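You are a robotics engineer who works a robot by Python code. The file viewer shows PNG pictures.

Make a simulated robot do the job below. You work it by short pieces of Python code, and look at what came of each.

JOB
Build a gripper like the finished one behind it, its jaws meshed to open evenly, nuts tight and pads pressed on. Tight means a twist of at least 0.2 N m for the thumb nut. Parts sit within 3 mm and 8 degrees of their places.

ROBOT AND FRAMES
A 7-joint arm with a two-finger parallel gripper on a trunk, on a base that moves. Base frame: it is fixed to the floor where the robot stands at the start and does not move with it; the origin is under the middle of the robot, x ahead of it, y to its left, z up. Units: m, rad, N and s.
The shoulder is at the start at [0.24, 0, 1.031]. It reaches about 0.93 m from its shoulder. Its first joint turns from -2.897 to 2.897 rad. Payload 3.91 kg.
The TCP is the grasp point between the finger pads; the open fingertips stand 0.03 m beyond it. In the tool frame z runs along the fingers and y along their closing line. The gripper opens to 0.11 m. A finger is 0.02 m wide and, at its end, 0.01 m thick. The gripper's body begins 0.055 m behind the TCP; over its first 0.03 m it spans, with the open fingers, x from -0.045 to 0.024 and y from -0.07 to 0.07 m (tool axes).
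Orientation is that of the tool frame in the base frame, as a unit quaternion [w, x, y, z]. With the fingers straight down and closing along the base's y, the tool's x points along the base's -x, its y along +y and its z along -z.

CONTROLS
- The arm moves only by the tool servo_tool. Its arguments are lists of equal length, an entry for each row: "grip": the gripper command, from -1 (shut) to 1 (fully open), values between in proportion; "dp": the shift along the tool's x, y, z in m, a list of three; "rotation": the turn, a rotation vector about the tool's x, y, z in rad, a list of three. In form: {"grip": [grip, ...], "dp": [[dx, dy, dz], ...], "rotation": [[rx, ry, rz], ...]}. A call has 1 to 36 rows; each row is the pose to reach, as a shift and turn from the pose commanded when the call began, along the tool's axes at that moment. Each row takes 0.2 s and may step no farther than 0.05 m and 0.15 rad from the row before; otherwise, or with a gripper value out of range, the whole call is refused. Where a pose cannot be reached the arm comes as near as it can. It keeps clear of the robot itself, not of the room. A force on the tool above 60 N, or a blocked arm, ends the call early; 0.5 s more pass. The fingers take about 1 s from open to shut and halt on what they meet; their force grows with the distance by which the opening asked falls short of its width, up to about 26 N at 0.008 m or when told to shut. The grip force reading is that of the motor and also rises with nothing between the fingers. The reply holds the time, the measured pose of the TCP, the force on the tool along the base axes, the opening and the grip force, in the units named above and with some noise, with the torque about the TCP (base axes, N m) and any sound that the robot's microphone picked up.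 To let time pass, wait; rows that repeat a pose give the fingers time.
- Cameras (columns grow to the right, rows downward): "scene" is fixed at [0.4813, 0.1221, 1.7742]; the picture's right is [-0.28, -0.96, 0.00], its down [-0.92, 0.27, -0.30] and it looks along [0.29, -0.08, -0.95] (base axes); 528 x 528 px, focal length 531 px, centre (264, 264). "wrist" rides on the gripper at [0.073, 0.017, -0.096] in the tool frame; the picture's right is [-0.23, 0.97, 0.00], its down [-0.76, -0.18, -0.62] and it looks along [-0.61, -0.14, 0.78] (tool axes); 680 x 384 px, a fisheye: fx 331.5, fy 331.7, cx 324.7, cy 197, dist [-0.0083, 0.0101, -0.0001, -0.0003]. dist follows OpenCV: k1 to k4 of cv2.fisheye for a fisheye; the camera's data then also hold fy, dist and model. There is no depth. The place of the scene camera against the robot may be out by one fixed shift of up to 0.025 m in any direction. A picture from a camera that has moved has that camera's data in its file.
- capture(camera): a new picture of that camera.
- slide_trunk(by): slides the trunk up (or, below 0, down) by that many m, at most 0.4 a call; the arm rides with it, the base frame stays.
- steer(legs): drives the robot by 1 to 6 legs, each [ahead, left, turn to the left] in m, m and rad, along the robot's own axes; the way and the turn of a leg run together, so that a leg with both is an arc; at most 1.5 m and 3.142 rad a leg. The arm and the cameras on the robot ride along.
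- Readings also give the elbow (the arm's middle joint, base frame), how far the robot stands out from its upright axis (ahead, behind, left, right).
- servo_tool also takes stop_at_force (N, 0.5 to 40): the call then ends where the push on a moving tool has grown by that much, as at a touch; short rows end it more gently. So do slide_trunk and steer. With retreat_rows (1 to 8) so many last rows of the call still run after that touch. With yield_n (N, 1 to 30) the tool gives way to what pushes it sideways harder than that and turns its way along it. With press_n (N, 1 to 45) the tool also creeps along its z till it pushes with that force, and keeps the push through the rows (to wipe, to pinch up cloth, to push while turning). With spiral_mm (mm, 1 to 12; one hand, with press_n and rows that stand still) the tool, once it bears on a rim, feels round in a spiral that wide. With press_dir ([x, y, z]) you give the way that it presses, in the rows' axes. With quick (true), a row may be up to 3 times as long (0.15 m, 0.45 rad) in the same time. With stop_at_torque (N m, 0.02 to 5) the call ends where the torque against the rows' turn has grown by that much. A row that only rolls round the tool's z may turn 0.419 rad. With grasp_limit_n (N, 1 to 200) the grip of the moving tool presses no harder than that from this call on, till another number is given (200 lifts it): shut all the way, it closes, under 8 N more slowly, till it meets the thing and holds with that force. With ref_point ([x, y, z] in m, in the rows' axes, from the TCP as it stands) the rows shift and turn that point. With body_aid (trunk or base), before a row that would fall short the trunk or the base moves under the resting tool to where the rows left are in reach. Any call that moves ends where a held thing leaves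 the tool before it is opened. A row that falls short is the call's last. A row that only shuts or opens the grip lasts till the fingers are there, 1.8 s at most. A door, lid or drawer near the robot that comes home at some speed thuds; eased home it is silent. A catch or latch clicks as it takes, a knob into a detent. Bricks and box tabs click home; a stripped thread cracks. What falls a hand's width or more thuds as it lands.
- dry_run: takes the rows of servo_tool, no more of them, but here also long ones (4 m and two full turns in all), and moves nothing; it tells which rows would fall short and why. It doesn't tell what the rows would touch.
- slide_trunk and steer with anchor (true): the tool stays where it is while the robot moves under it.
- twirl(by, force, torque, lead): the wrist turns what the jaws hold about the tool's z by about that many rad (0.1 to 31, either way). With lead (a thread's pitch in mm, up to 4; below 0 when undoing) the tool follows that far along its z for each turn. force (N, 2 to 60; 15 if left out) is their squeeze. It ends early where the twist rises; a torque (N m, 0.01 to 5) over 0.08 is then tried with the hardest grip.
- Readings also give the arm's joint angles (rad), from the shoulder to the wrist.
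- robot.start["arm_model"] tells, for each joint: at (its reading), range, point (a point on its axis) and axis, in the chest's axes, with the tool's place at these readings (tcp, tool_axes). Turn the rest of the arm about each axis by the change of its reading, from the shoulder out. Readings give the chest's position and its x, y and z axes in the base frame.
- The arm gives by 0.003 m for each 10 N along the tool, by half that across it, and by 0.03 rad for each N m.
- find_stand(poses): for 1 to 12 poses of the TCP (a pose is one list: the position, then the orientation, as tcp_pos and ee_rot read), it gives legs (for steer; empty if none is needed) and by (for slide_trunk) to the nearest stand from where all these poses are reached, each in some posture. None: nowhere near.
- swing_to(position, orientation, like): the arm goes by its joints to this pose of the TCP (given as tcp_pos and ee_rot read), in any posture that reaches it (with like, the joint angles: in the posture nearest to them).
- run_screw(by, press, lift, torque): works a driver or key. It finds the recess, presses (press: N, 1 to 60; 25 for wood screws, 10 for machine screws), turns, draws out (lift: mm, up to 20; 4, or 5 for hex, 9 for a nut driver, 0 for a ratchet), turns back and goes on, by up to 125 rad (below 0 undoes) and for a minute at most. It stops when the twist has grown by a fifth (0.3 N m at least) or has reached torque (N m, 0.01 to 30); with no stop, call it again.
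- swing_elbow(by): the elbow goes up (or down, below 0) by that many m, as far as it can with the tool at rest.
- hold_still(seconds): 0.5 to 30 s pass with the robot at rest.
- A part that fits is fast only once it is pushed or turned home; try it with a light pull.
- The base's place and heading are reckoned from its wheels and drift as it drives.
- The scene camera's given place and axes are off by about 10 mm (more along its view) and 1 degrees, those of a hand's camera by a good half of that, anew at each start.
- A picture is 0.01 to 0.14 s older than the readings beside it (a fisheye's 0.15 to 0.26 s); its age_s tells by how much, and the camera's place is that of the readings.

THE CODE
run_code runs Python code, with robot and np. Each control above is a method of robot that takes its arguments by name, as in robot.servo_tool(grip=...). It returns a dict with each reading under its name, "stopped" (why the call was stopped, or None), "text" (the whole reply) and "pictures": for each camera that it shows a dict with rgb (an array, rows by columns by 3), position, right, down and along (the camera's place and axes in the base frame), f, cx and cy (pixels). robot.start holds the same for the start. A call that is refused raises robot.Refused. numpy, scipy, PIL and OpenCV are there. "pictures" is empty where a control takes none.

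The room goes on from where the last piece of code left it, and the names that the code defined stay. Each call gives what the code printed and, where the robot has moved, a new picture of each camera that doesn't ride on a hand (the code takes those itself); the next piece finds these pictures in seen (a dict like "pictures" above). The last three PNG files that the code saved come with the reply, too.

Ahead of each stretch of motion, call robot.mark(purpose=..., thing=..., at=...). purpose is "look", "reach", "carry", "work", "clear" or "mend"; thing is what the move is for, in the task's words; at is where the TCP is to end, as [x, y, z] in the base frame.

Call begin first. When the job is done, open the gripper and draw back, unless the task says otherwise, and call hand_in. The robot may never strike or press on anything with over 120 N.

Request:
begin()

```text
The code runs in /workdir/runs/start0.
time_s: 0.0
tcp_pos: [0.4426, 0.1916, 1.09]
ee_rot: [0.0, 0.0, 1.0, 0.0]
contact_force: [-1.0, 0.6, 0.5]
moment: [-0.01, 0.03, 0.02]
gripper_width: 0.1099
grip_force: 0.1
joint angles: [0.417, 1.824, -0.843, 2.222, -0.887, 1.939, -1.108]
elbow: [0.5633, -0.1147, 1.1454]
trunk travel left (down, up): [-0.546, 0.136]
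robot x, y, heading: [-0.0009, -0.0024, -0.002]
stands out: [0.64, 0.34, 0.34, 0.34]
chest position: [0.1402, 0.0002, 1.0312]
chest axes: [[1.0, 0.0, 0.0], [0.0, 1.0, 0.0], [0.0, 0.0, 1.0]]
at 0 s; pictures: scene
```

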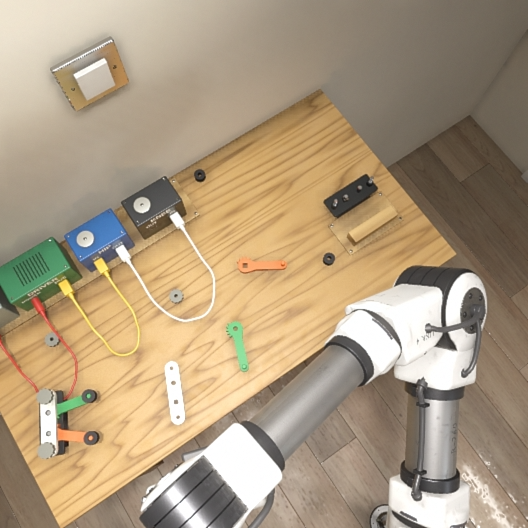

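```python
from PIL import Image
import cv2
s=robot.start
for k,v in s.items():
    if k!='pictures': print(k,':',v)
for c,p in s['pictures'].items():
    print(c,{k:v for k,v in p.items() if k!='rgb'})
im=s['pictures']['scene']['rgb']
Image.fromarray(im).resize((1584,1584),Image.LANCZOS).save('a.png')
w=robot.capture(camera='wrist')
print({k:v for k,v in w.items() if k!='pictures'})
pw=w['pictures']['wrist']
print({k:v for k,v in pw.items() if k!='rgb'})
Image.fromarray(pw['rgb']).resize((1360,768),Image.LANCZOS).save('b.png')
```

```text
stopped : None
text : time_s: 0.0
tcp_pos: [0.4426, 0.1916, 1.09]
ee_rot: [0.0, 0.0, 1.0, 0.0]
contact_force: [-1.0, 0.6, 0.5]
moment: [-0.01, 0.03, 0.02]
gripper_width: 0.1099
grip_force: 0.1
joint angles: [0.417, 1.824, -0.843, 2.222, -0.887, 1.939, -1.108]
elbow: [0.5633, -0.1147, 1.1454]
trunk travel left (down, up): [-0.546, 0.136]
robot x, y, heading: [-0.0009, -0.0024, -0.002]
stands out: [0.64, 0.34, 0.34, 0.34]
chest position: [0.1402, 0.0002, 1.0312]
chest axes: [[1.0, 0.0, 0.0], [0.0, 1.0, 0.0], [0.0, 0.0, 1.0]]
time_s : 0.0
tcp_pos : [0.4426, 0.1916, 1.09]
ee_rot : [0.0, 0.0, 1.0, 0.0]
contact_force : [-1.0, 0.6, 0.5]
moment : [-0.01, 0.03, 0.02]
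gripper_width : 0.1099
grip_force : 0.1
joint angles : [0.417, 1.824, -0.843, 2.222, -0.887, 1.939, -1.108]
elbow : [0.5633, -0.1147, 1.1454]
trunk travel left (down, up) : [-0.546, 0.136]
robot x, y, heading : [-0.0009, -0.0024, -0.002]
stands out : [0.64, 0.34, 0.34, 0.34]
chest position : [0.1402, 0.0002, 1.0312]
chest axes : [[1.0, 0.0, 0.0], [0.0, 1.0, 0.0], [0.0, 0.0, 1.0]]
arm_model : {'at': [0.41696, 1.82369, -0.84317, 2.22163, -0.8875, 1.93993, -1.10794], 'range': [[-2.86234, 2.86234], [-1.15192, 2.16421], [-2.56563, 2.56563], [0.03491, 2.56563], [-2.86234, 2.86234], [-2.00713, 2.00713], [-3.00197, 3.00197]], 'point': [[0.1, 0.0, 0.1], [0.1, 0.0, 0.0], [0.1956, -0.0423, 0.027], [0.424, -0.1147, 0.1128], [0.404, -0.0135, 0.1751], [0.302, 0.1907, 0.2634], [0.3021, 0.1907, 0.1934]], 'axis': [[0.0, 0.0, -1.0], [-0.405, -0.9143, 0.0], [0.8852, -0.3921, 0.2502], [-0.4402, -0.5324, 0.723], [-0.4167, 0.8344, 0.3607], [-0.8947, -0.4467, -0.0003], [0.0003, 0.0001, -1.0]], 'slides': [False, False, False, False, False, False, False], 'tcp': [0.3021, 0.1907, 0.0584], 'tool_axes': [[-1.0, -0.0001, -0.0003], [-0.0001, 1.0, 0.0001], [0.0003, 0.0001, -1.0]]}
scene {'position': array([0.4813, 0.1221, 1.7742]), 'right': array([-0.284 , -0.9588,  0.    ]), 'down': array([-0.9154,  0.2712, -0.2974]), 'along': array([ 0.2851, -0.0845, -0.9548]), 'f': 531.1, 'cx': 264.0, 'cy': 264.0, 'age_s': 0.037}
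wrist {'position': array([0.3687, 0.2076, 1.1859]), 'right': array([ 0.2287,  0.9735, -0.    ]), 'down': array([ 0.7607, -0.1788,  0.6239]), 'along': array([ 0.6074, -0.1427, -0.7815]), 'f': 331.5, 'cx': 324.7, 'cy': 197.0, 'fy': 331.7, 'dist': array([-0.0083,  0.0101, -0.0001, -0.0003]), 'model': 'fisheye', 'age_s': 0.185}
{'stopped': None, 'text': 'taken', 'taken': ''}
{'position': array([0.3687, 0.2076, 1.1859]), 'right': array([ 0.2287,  0.9735, -0.    ]), 'down': array([ 0.7607, -0.1788,  0.6239]), 'along': array([ 0.6074, -0.1427, -0.7815]), 'f': 331.5, 'cx': 324.7, 'cy': 197.0, 'fy': 331.7, 'dist': array([-0.0083,  0.0101, -0.0001, -0.0003]), 'model': 'fisheye', 'age_s': 0.185}
at 0 s; pictures: a.png, b.png
```

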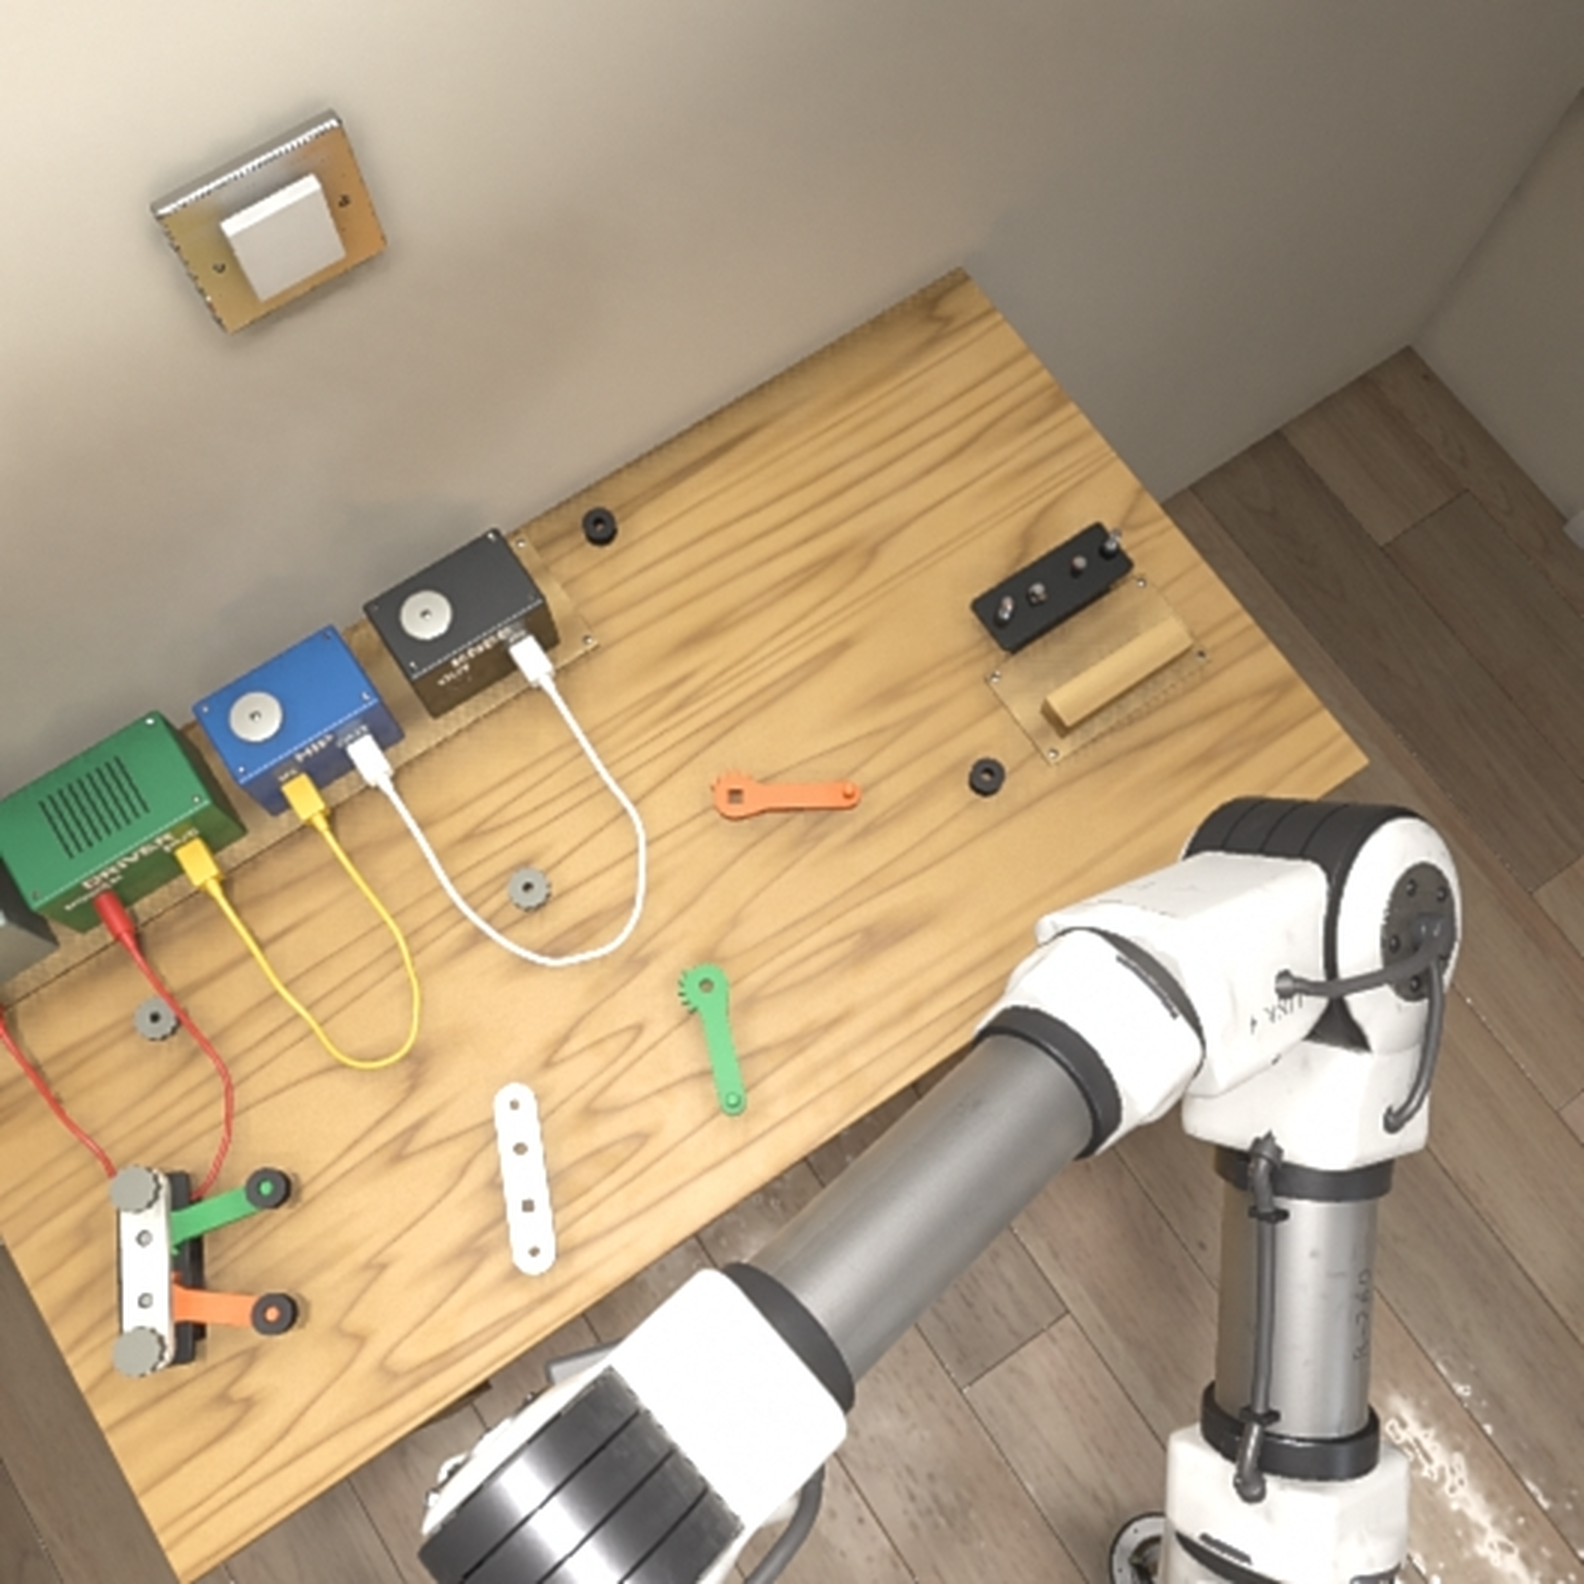

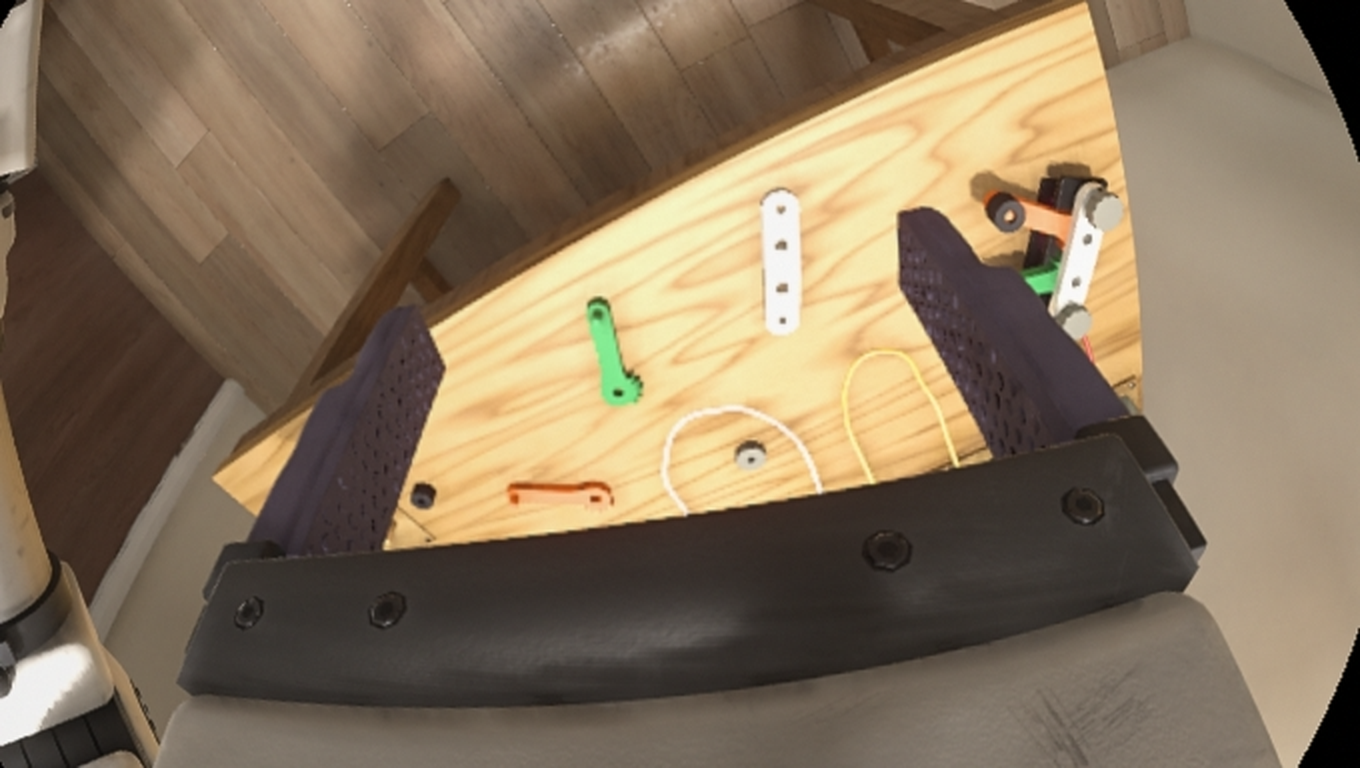

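```python
def cap(cam,n=6):
    ims=[];p=None
    for i in range(n):
        p=robot.capture(camera=cam)['pictures'][cam]; ims.append(p['rgb'].astype(float))
    p=dict(p); p['rgb']=np.clip(np.mean(ims,0),0,255).astype(np.uint8); p['f32']=np.mean(ims,0); p['sd']=np.std(ims,0).mean()
    return p
S0=cap('scene',10); W0=cap('wrist',10)
print(S0['sd'],W0['sd'])
def crop(p,cx,cy,r,sc=10,ry=None,gam=1.0):
    im=p['rgb'] if isinstance(p,dict) else p
    ry=ry or r
    I=Image.fromarray(im).crop((cx-r,cy-ry,cx+r,cy+ry)).resize((2*r*sc,2*ry*sc),Image.BICUBIC)
    if gam!=1: I=Image.fromarray((255*(np.array(I)/255.)**gam).astype(np.uint8))
    return I
crop(S0,365,210,55,12,gam=0.7).save('a.png')
crop(S0,65,422,50,12).save('b.png')
crop(S0,225,335,95,7).save('c.png')
```

```text
0.703062786035166 4.952638474149707
at 0 s; pictures: a.png, b.png, c.png
```

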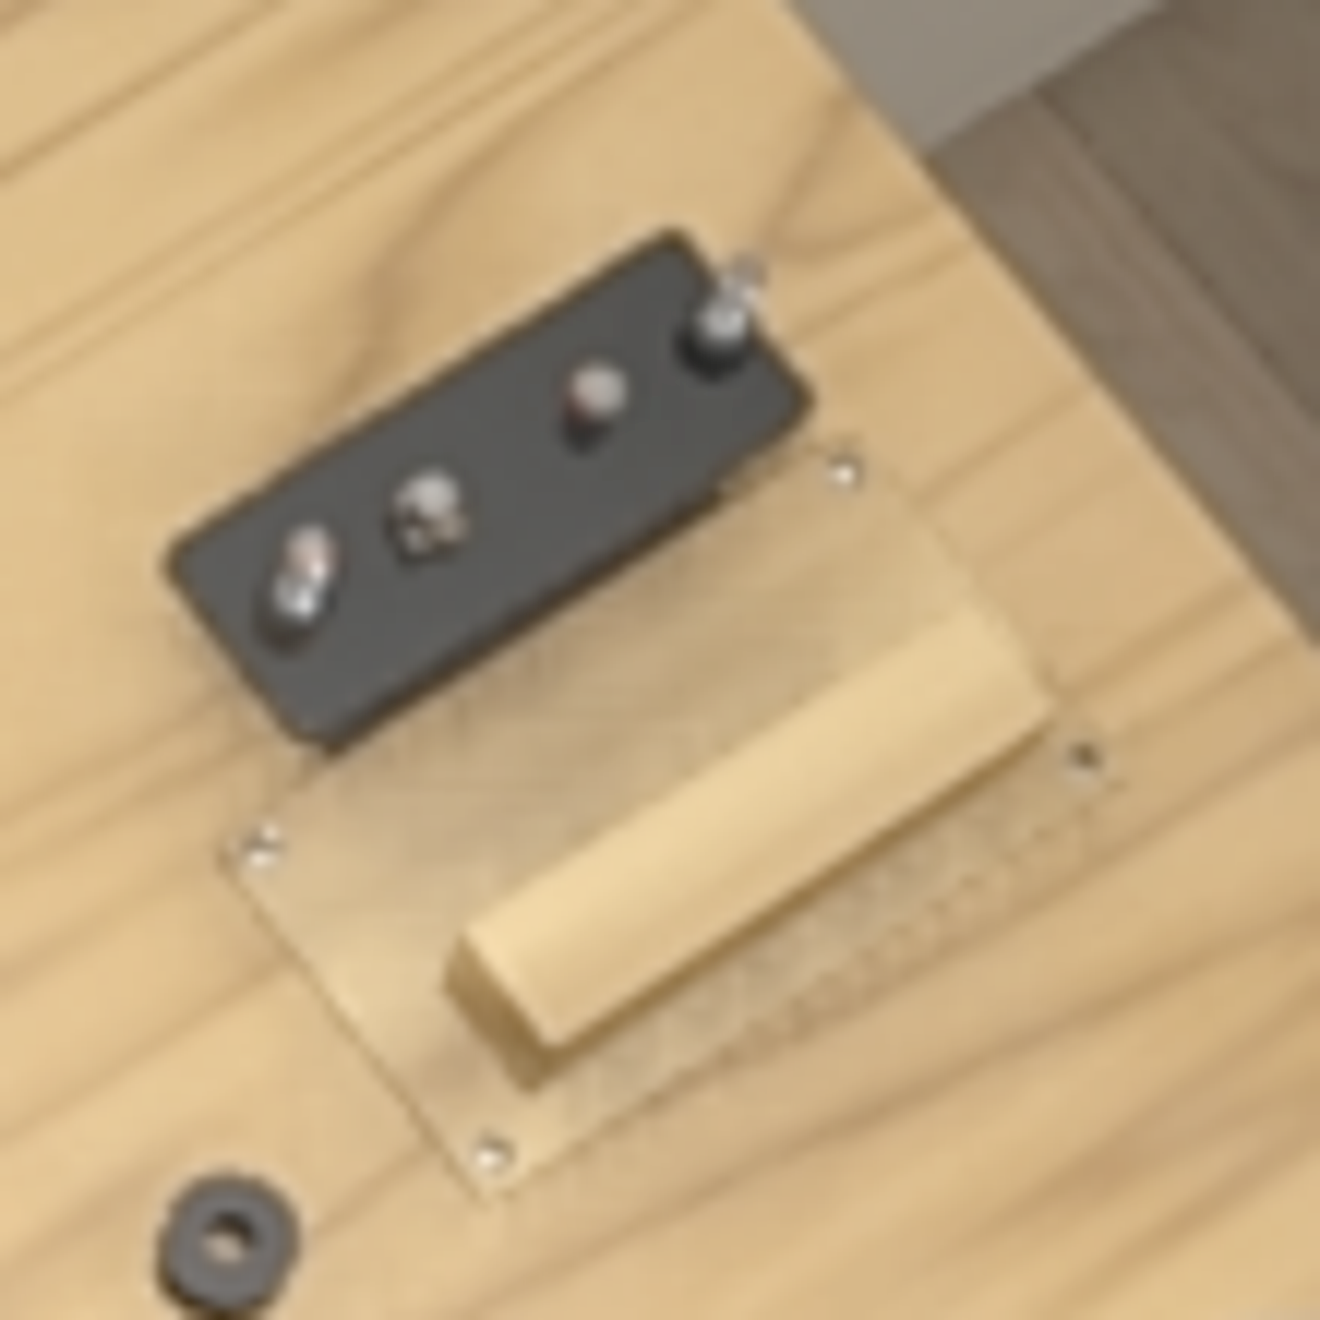

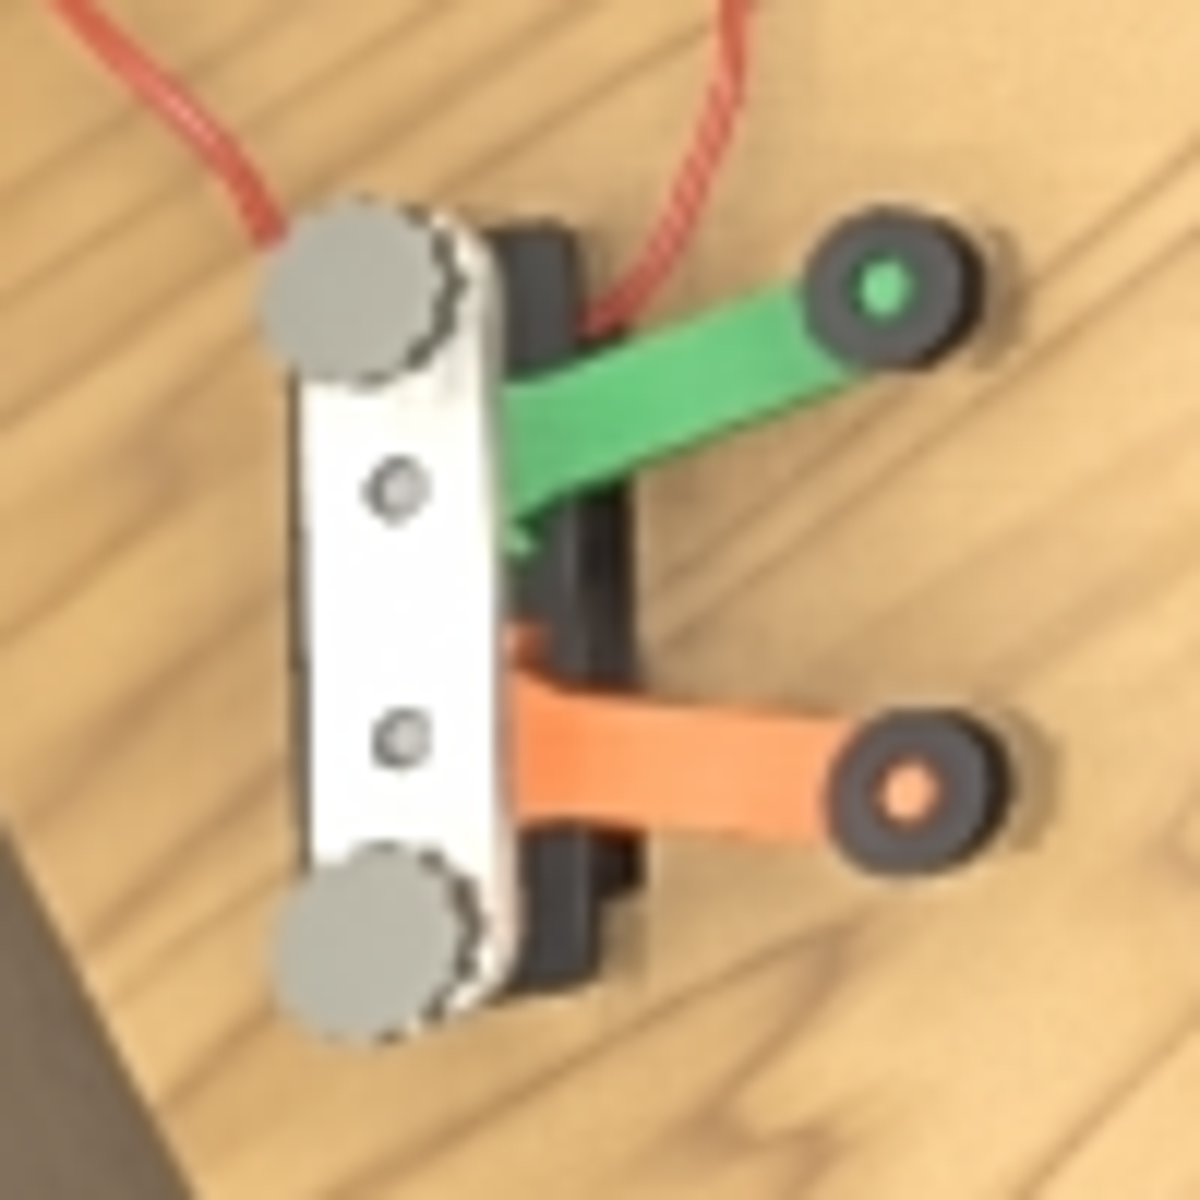

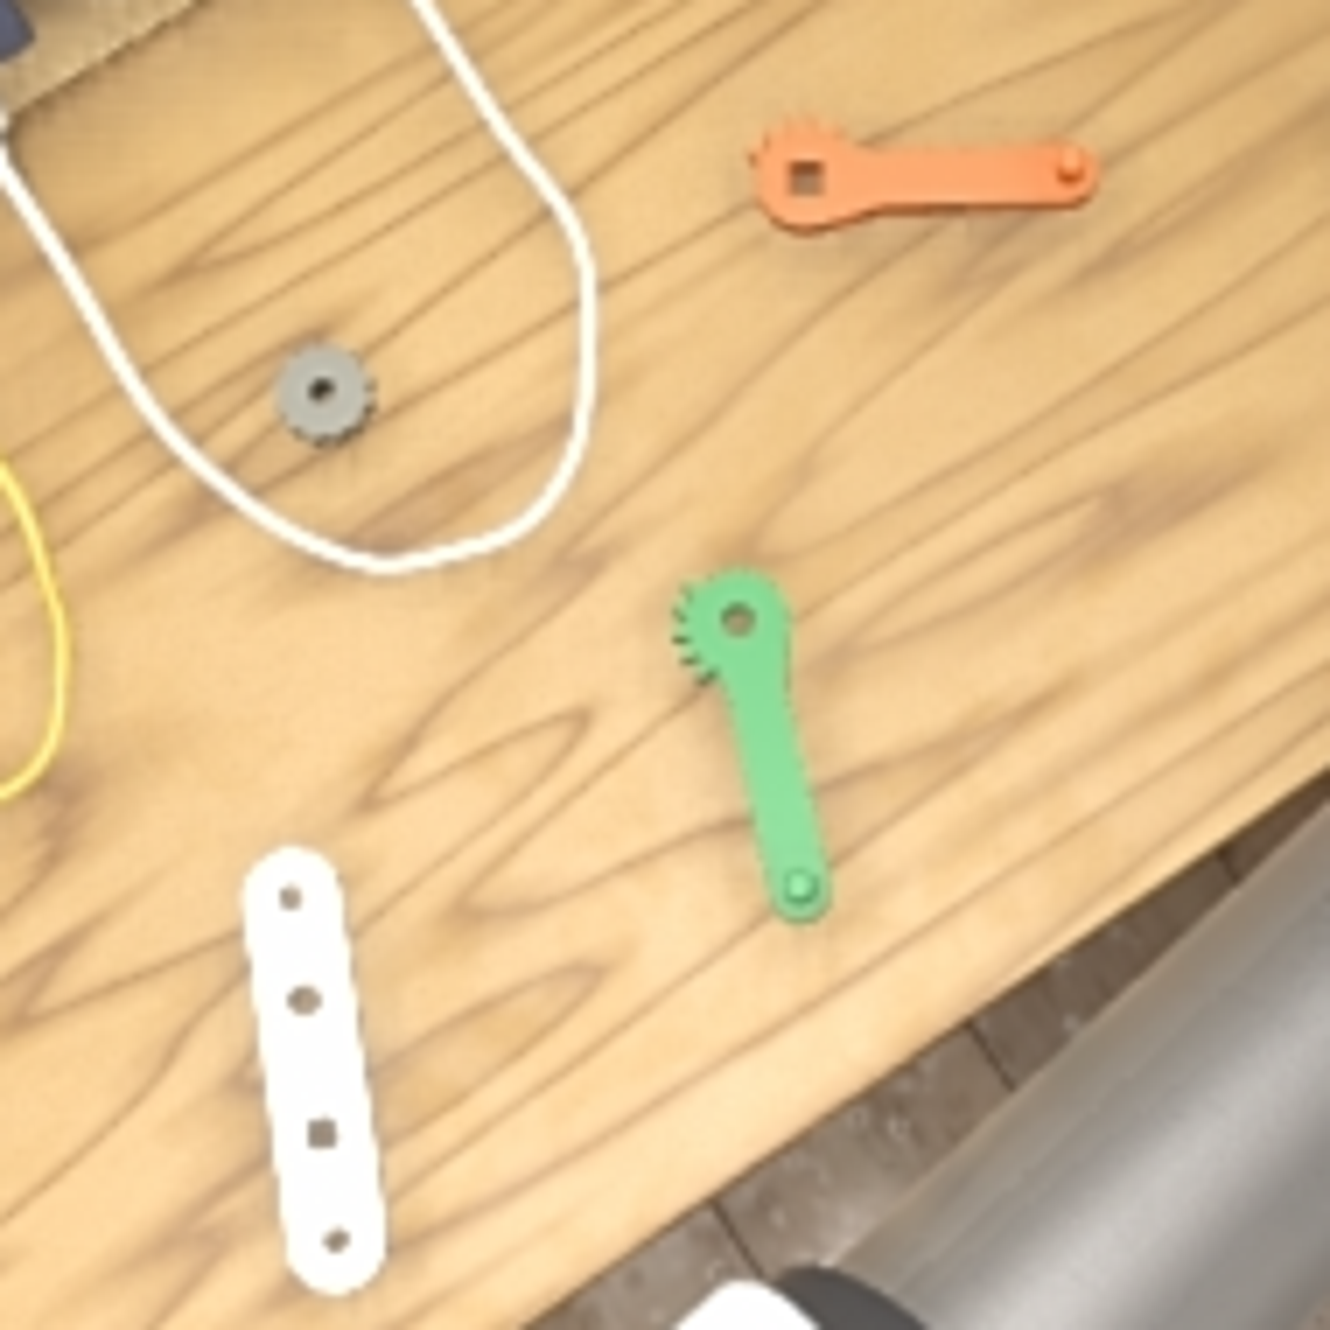

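```python
from scipy.spatial.transform import Rotation as Rot
def ray(p,u,v):
    if p.get('model')=='fisheye':
        K=np.array([[p['f'],0,p['cx']],[0,p['fy'],p['cy']],[0,0,1]])
        x,y=cv2.fisheye.undistortPoints(np.array([[[u,v]]],float),K,np.array(p['dist'],float))[0,0]
    else:
        x,y=(u-p['cx'])/p['f'],(v-p['cy'])/p['f']
    d=x*np.array(p['right'])+y*np.array(p['down'])+np.array(p['along'])
    return np.array(p['position']),d/np.linalg.norm(d)
def onz(p,u,v,z):
    o,d=ray(p,u,v); return o+d*(z-o[2])/d[2]
def proj(p,X):
    X=np.atleast_2d(X)-np.array(p['position'])
    c=np.stack([X@p['right'],X@p['down'],X@p['along']],1)
    if p.get('model')=='fisheye':
        r=np.hypot(c[:,0],c[:,1]); th=np.arctan2(r,c[:,2]); k=p['dist']
        td=th*(1+k[0]*th**2+k[1]*th**4+k[2]*th**6+k[3]*th**8)
        s=td/np.maximum(r,1e-12)
        return np.stack([p['cx']+p['f']*c[:,0]*s,p['cy']+p['fy']*c[:,1]*s],1)
    return np.stack([p['cx']+p['f']*c[:,0]/c[:,2],p['cy']+p['f']*c[:,1]/c[:,2]],1)
def tri(obs):
    A=np.zeros((3,3));b=np.zeros(3);R=[]
    for p,u,v in obs:
        o,d=ray(p,u,v);M=np.eye(3)-np.outer(d,d);A+=M;b+=M@o;R.append((o,M))
    X=np.linalg.solve(A,b)
    return X,[np.linalg.norm(M@(X-o)) for o,M in R]
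np.set_printoptions(precision=4,suppress=True,linewidth=150)
pairs={'bar1':((514,1104),(783,321)),'bar2':((520,1148),(782,288)),'bar3':((528,1205),(781,245)),'bar4':((534,1251),(780,209)),
'ghole':((706,985),(618,393)),'gpin':((733,1100),(598,313)),'ohole':((735,796),(595,498)),'opin':((849,790),(514,498)),'nut1':((528,887),(751,459)),'pad1':((987,775),(423,498)),
'mnut1':((137,1352),(1105,210)),'mnut2':((135,1188),(1075,321)),'mpad':((272,1314),(1009,214))}
for k,(a,b) in pairs.items():
    print(k,*tri([(S0,a[0]/3,a[1]/3),(W0,b[0]/2,b[1]/2)]))
crop(W0,525,130,60,10).save('a.png')
crop(W0,330,180,90,7).save('b.png')
```

```text
bar1 [0.631  0.2482 0.7949] [np.float64(0.005218213163588815), np.float64(0.005218213163588771)]
bar2 [0.6046 0.2509 0.794 ] [np.float64(0.0053063652933761475), np.float64(0.005306365293376258)]
bar3 [0.5708 0.2541 0.7959] [np.float64(0.005146420407602614), np.float64(0.005146420407602726)]
bar4 [0.5441 0.2567 0.7979] [np.float64(0.005110980683233283), np.float64(0.005110980683233246)]
ghole [0.6663 0.118  0.7974] [np.float64(0.0045233141530018105), np.float64(0.0045233141530017194)]
gpin [0.5939 0.1222 0.7992] [np.float64(0.003638369797069265), np.float64(0.003638369797069318)]
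ohole [0.7804 0.0666 0.7917] [np.float64(0.00498230687811259), np.float64(0.0049823068781125555)]
opin [ 0.7623 -0.0039  0.7948] [np.float64(0.0043602399316966045), np.float64(0.004360239931696563)]
nut1 [0.7595 0.2078 0.7958] [np.float64(0.00545355960871414), np.float64(0.0054535596087140975)]
pad1 [ 0.7473 -0.0916  0.7932] [np.float64(0.003366174355662366), np.float64(0.003366174355662451)]
mnut1 [0.5557 0.4755 0.8363] [np.float64(0.006058180585370143), np.float64(0.0060581805853699155)]
mnut2 [0.6428 0.4615 0.8371] [np.float64(0.005556910658964689), np.float64(0.005556910658964509)]
mpad [0.5534 0.4013 0.8314] [np.float64(0.005434713755385703), np.float64(0.005434713755385567)]
at 0 s; pictures: a.png, b.png
```

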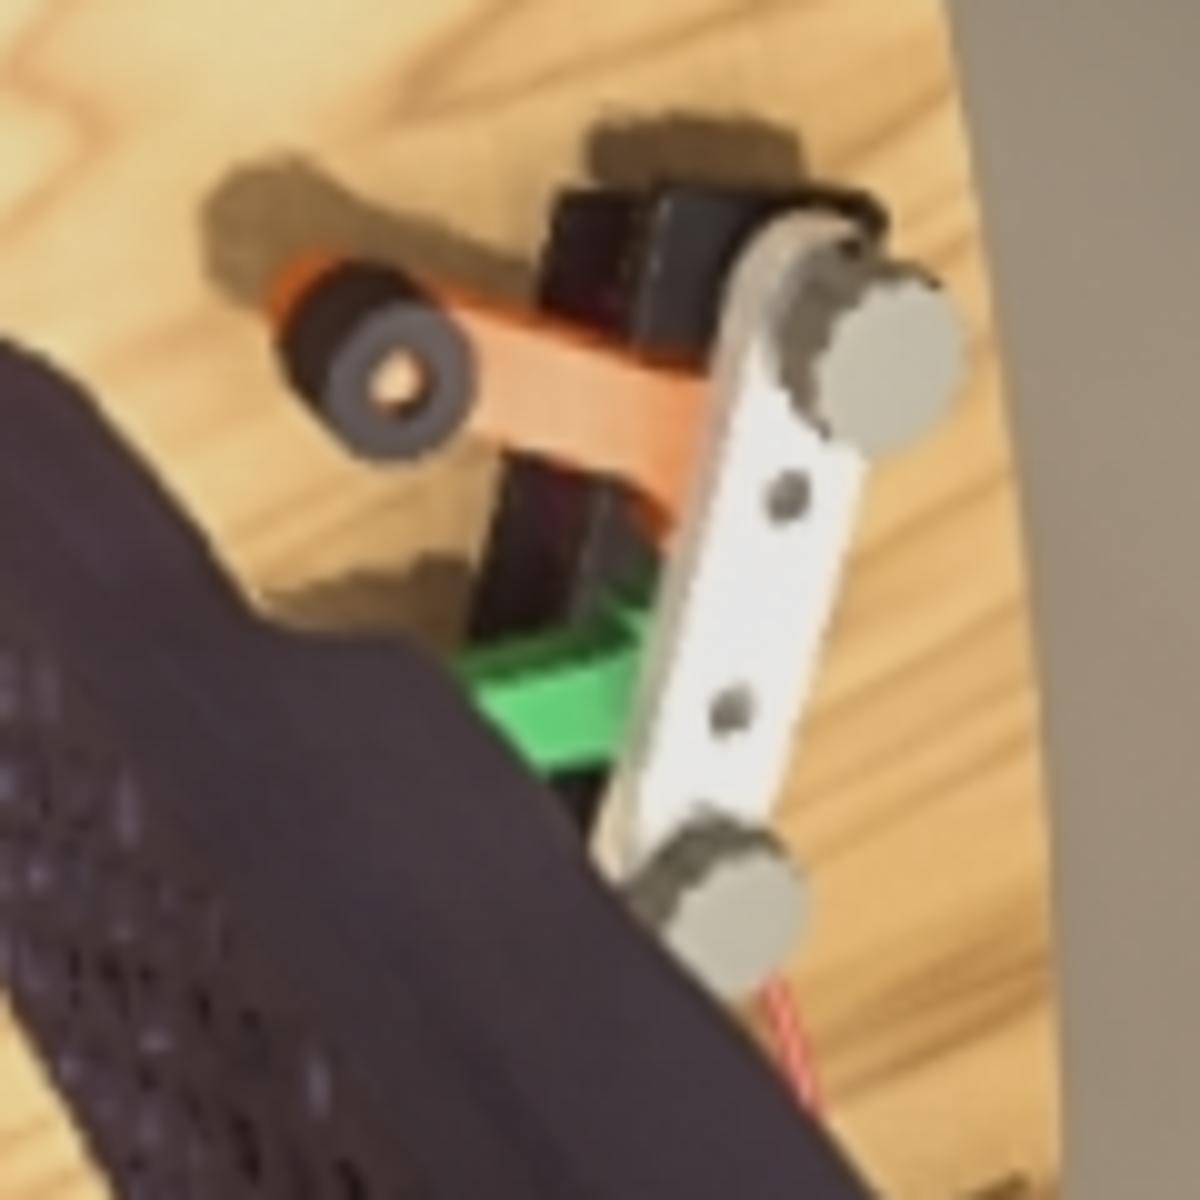

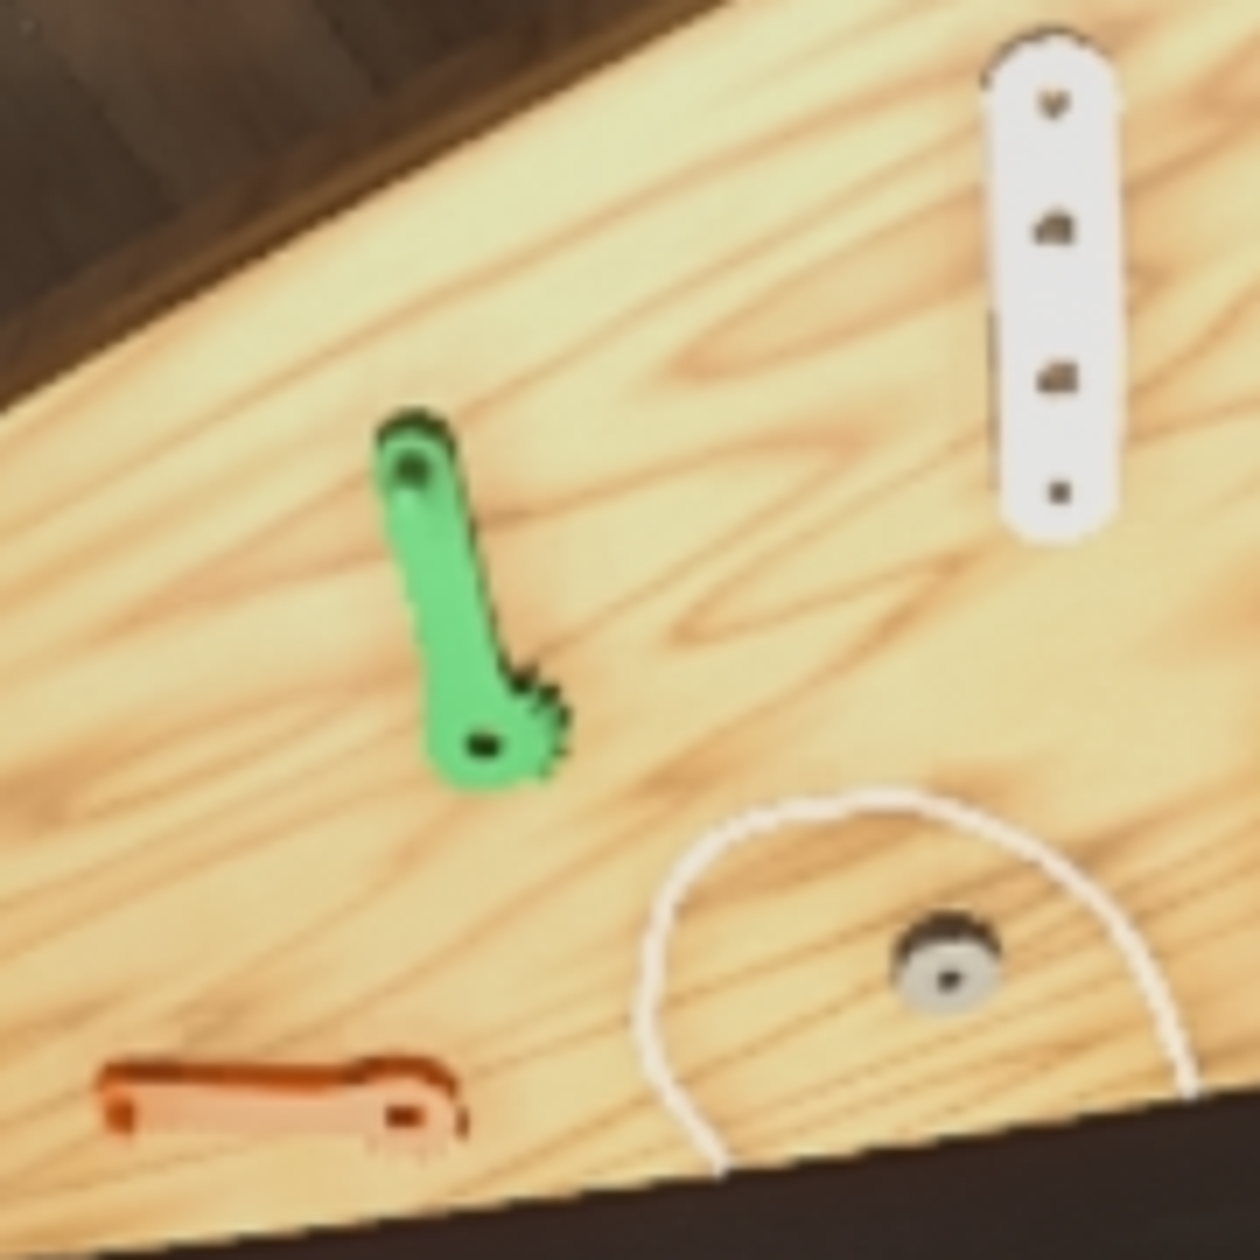

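```python
ZT=0.79
pts={'pad2':(599,525,.80),'pad1':(987,775,.80),'nut1':(528,887,.80),'nut2':(154,1018,.80),'ohole':(735,796,.797),'opin':(849,790,.81),'ghole':(706,985,.797),'gpin':(733,1100,.81),
'cornerBR':(963,267,ZT),'cornerFR':(1367,765,ZT),'cornerFL':(185,1583,ZT),'back1':(510,530,ZT),
'studL':(1007,603,.84),'sq':(1037,589,.83),'rd':(1079,563,.83),'studR':(1116,535,.84),
'blk1':(1046,698,.81),'blk2':(1069,726,.81),'blk3':(1192,641,.81),'blk4':(1170,614,.81)}
for k,(u,v,z) in pts.items(): print(k,onz(S0,u/3,v/3,z))
def ortho(p,c,z,half,res,ang=0.0,gam=1.0):
    # up in the picture = direction ang (from +x), left = ang+90
    n=int(2*half/res); a=(np.arange(n)-(n-1)/2)*res
    U,V=np.meshgrid(a,a); e1=np.array([np.cos(ang),np.sin(ang)]); e2=np.array([-e1[1],e1[0]])
    XY=np.array(c[:2])+(-V)[...,None]*e1+(-U)[...,None]*e2
    X=np.concatenate([XY.reshape(-1,2),np.full((n*n,1),z)],1)
    uv=proj(p,X).reshape(n,n,2).astype(np.float32)-PO
    im=cv2.remap(p['rgb'],uv[...,0],uv[...,1],cv2.INTER_CUBIC)
    return (255*(im/255.)**gam).astype(np.uint8)
PO=0.5
im=ortho(S0,(0.75,0.12),ZT,0.5,0.0007)
Image.fromarray(im).save('a.png')
crop(S0,190,180,50,12).save('b.png')
crop(S0,52,345,40,12).save('c.png')
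```

```text
pad2 [0.9904 0.1072 0.8   ]
pad1 [ 0.7476 -0.0875  0.8   ]
nut1 [0.7594 0.2128 0.8   ]
nut2 [0.7441 0.4523 0.8   ]
ohole [0.7809 0.0715 0.797 ]
opin [0.7602 0.0017 0.81  ]
ghole [0.6682 0.1222 0.797 ]
gpin [0.5943 0.1254 0.81  ]
cornerBR [ 1.1203 -0.1958  0.79  ]
cornerFR [ 0.6866 -0.3288  0.79  ]
cornerFL [0.4267 0.493  0.79  ]
back1 [1.0092 0.1662 0.79  ]
studL [ 0.8423 -0.1279  0.84  ]
sq [ 0.85   -0.1523  0.83  ]
rd [ 0.8597 -0.1845  0.83  ]
studR [ 0.8676 -0.2109  0.84  ]
blk1 [ 0.7836 -0.1385  0.81  ]
blk2 [ 0.7613 -0.1464  0.81  ]
blk3 [ 0.794 -0.243  0.81 ]
blk4 [ 0.8161 -0.236   0.81  ]
at 0 s; pictures: a.png, b.png, c.png
```

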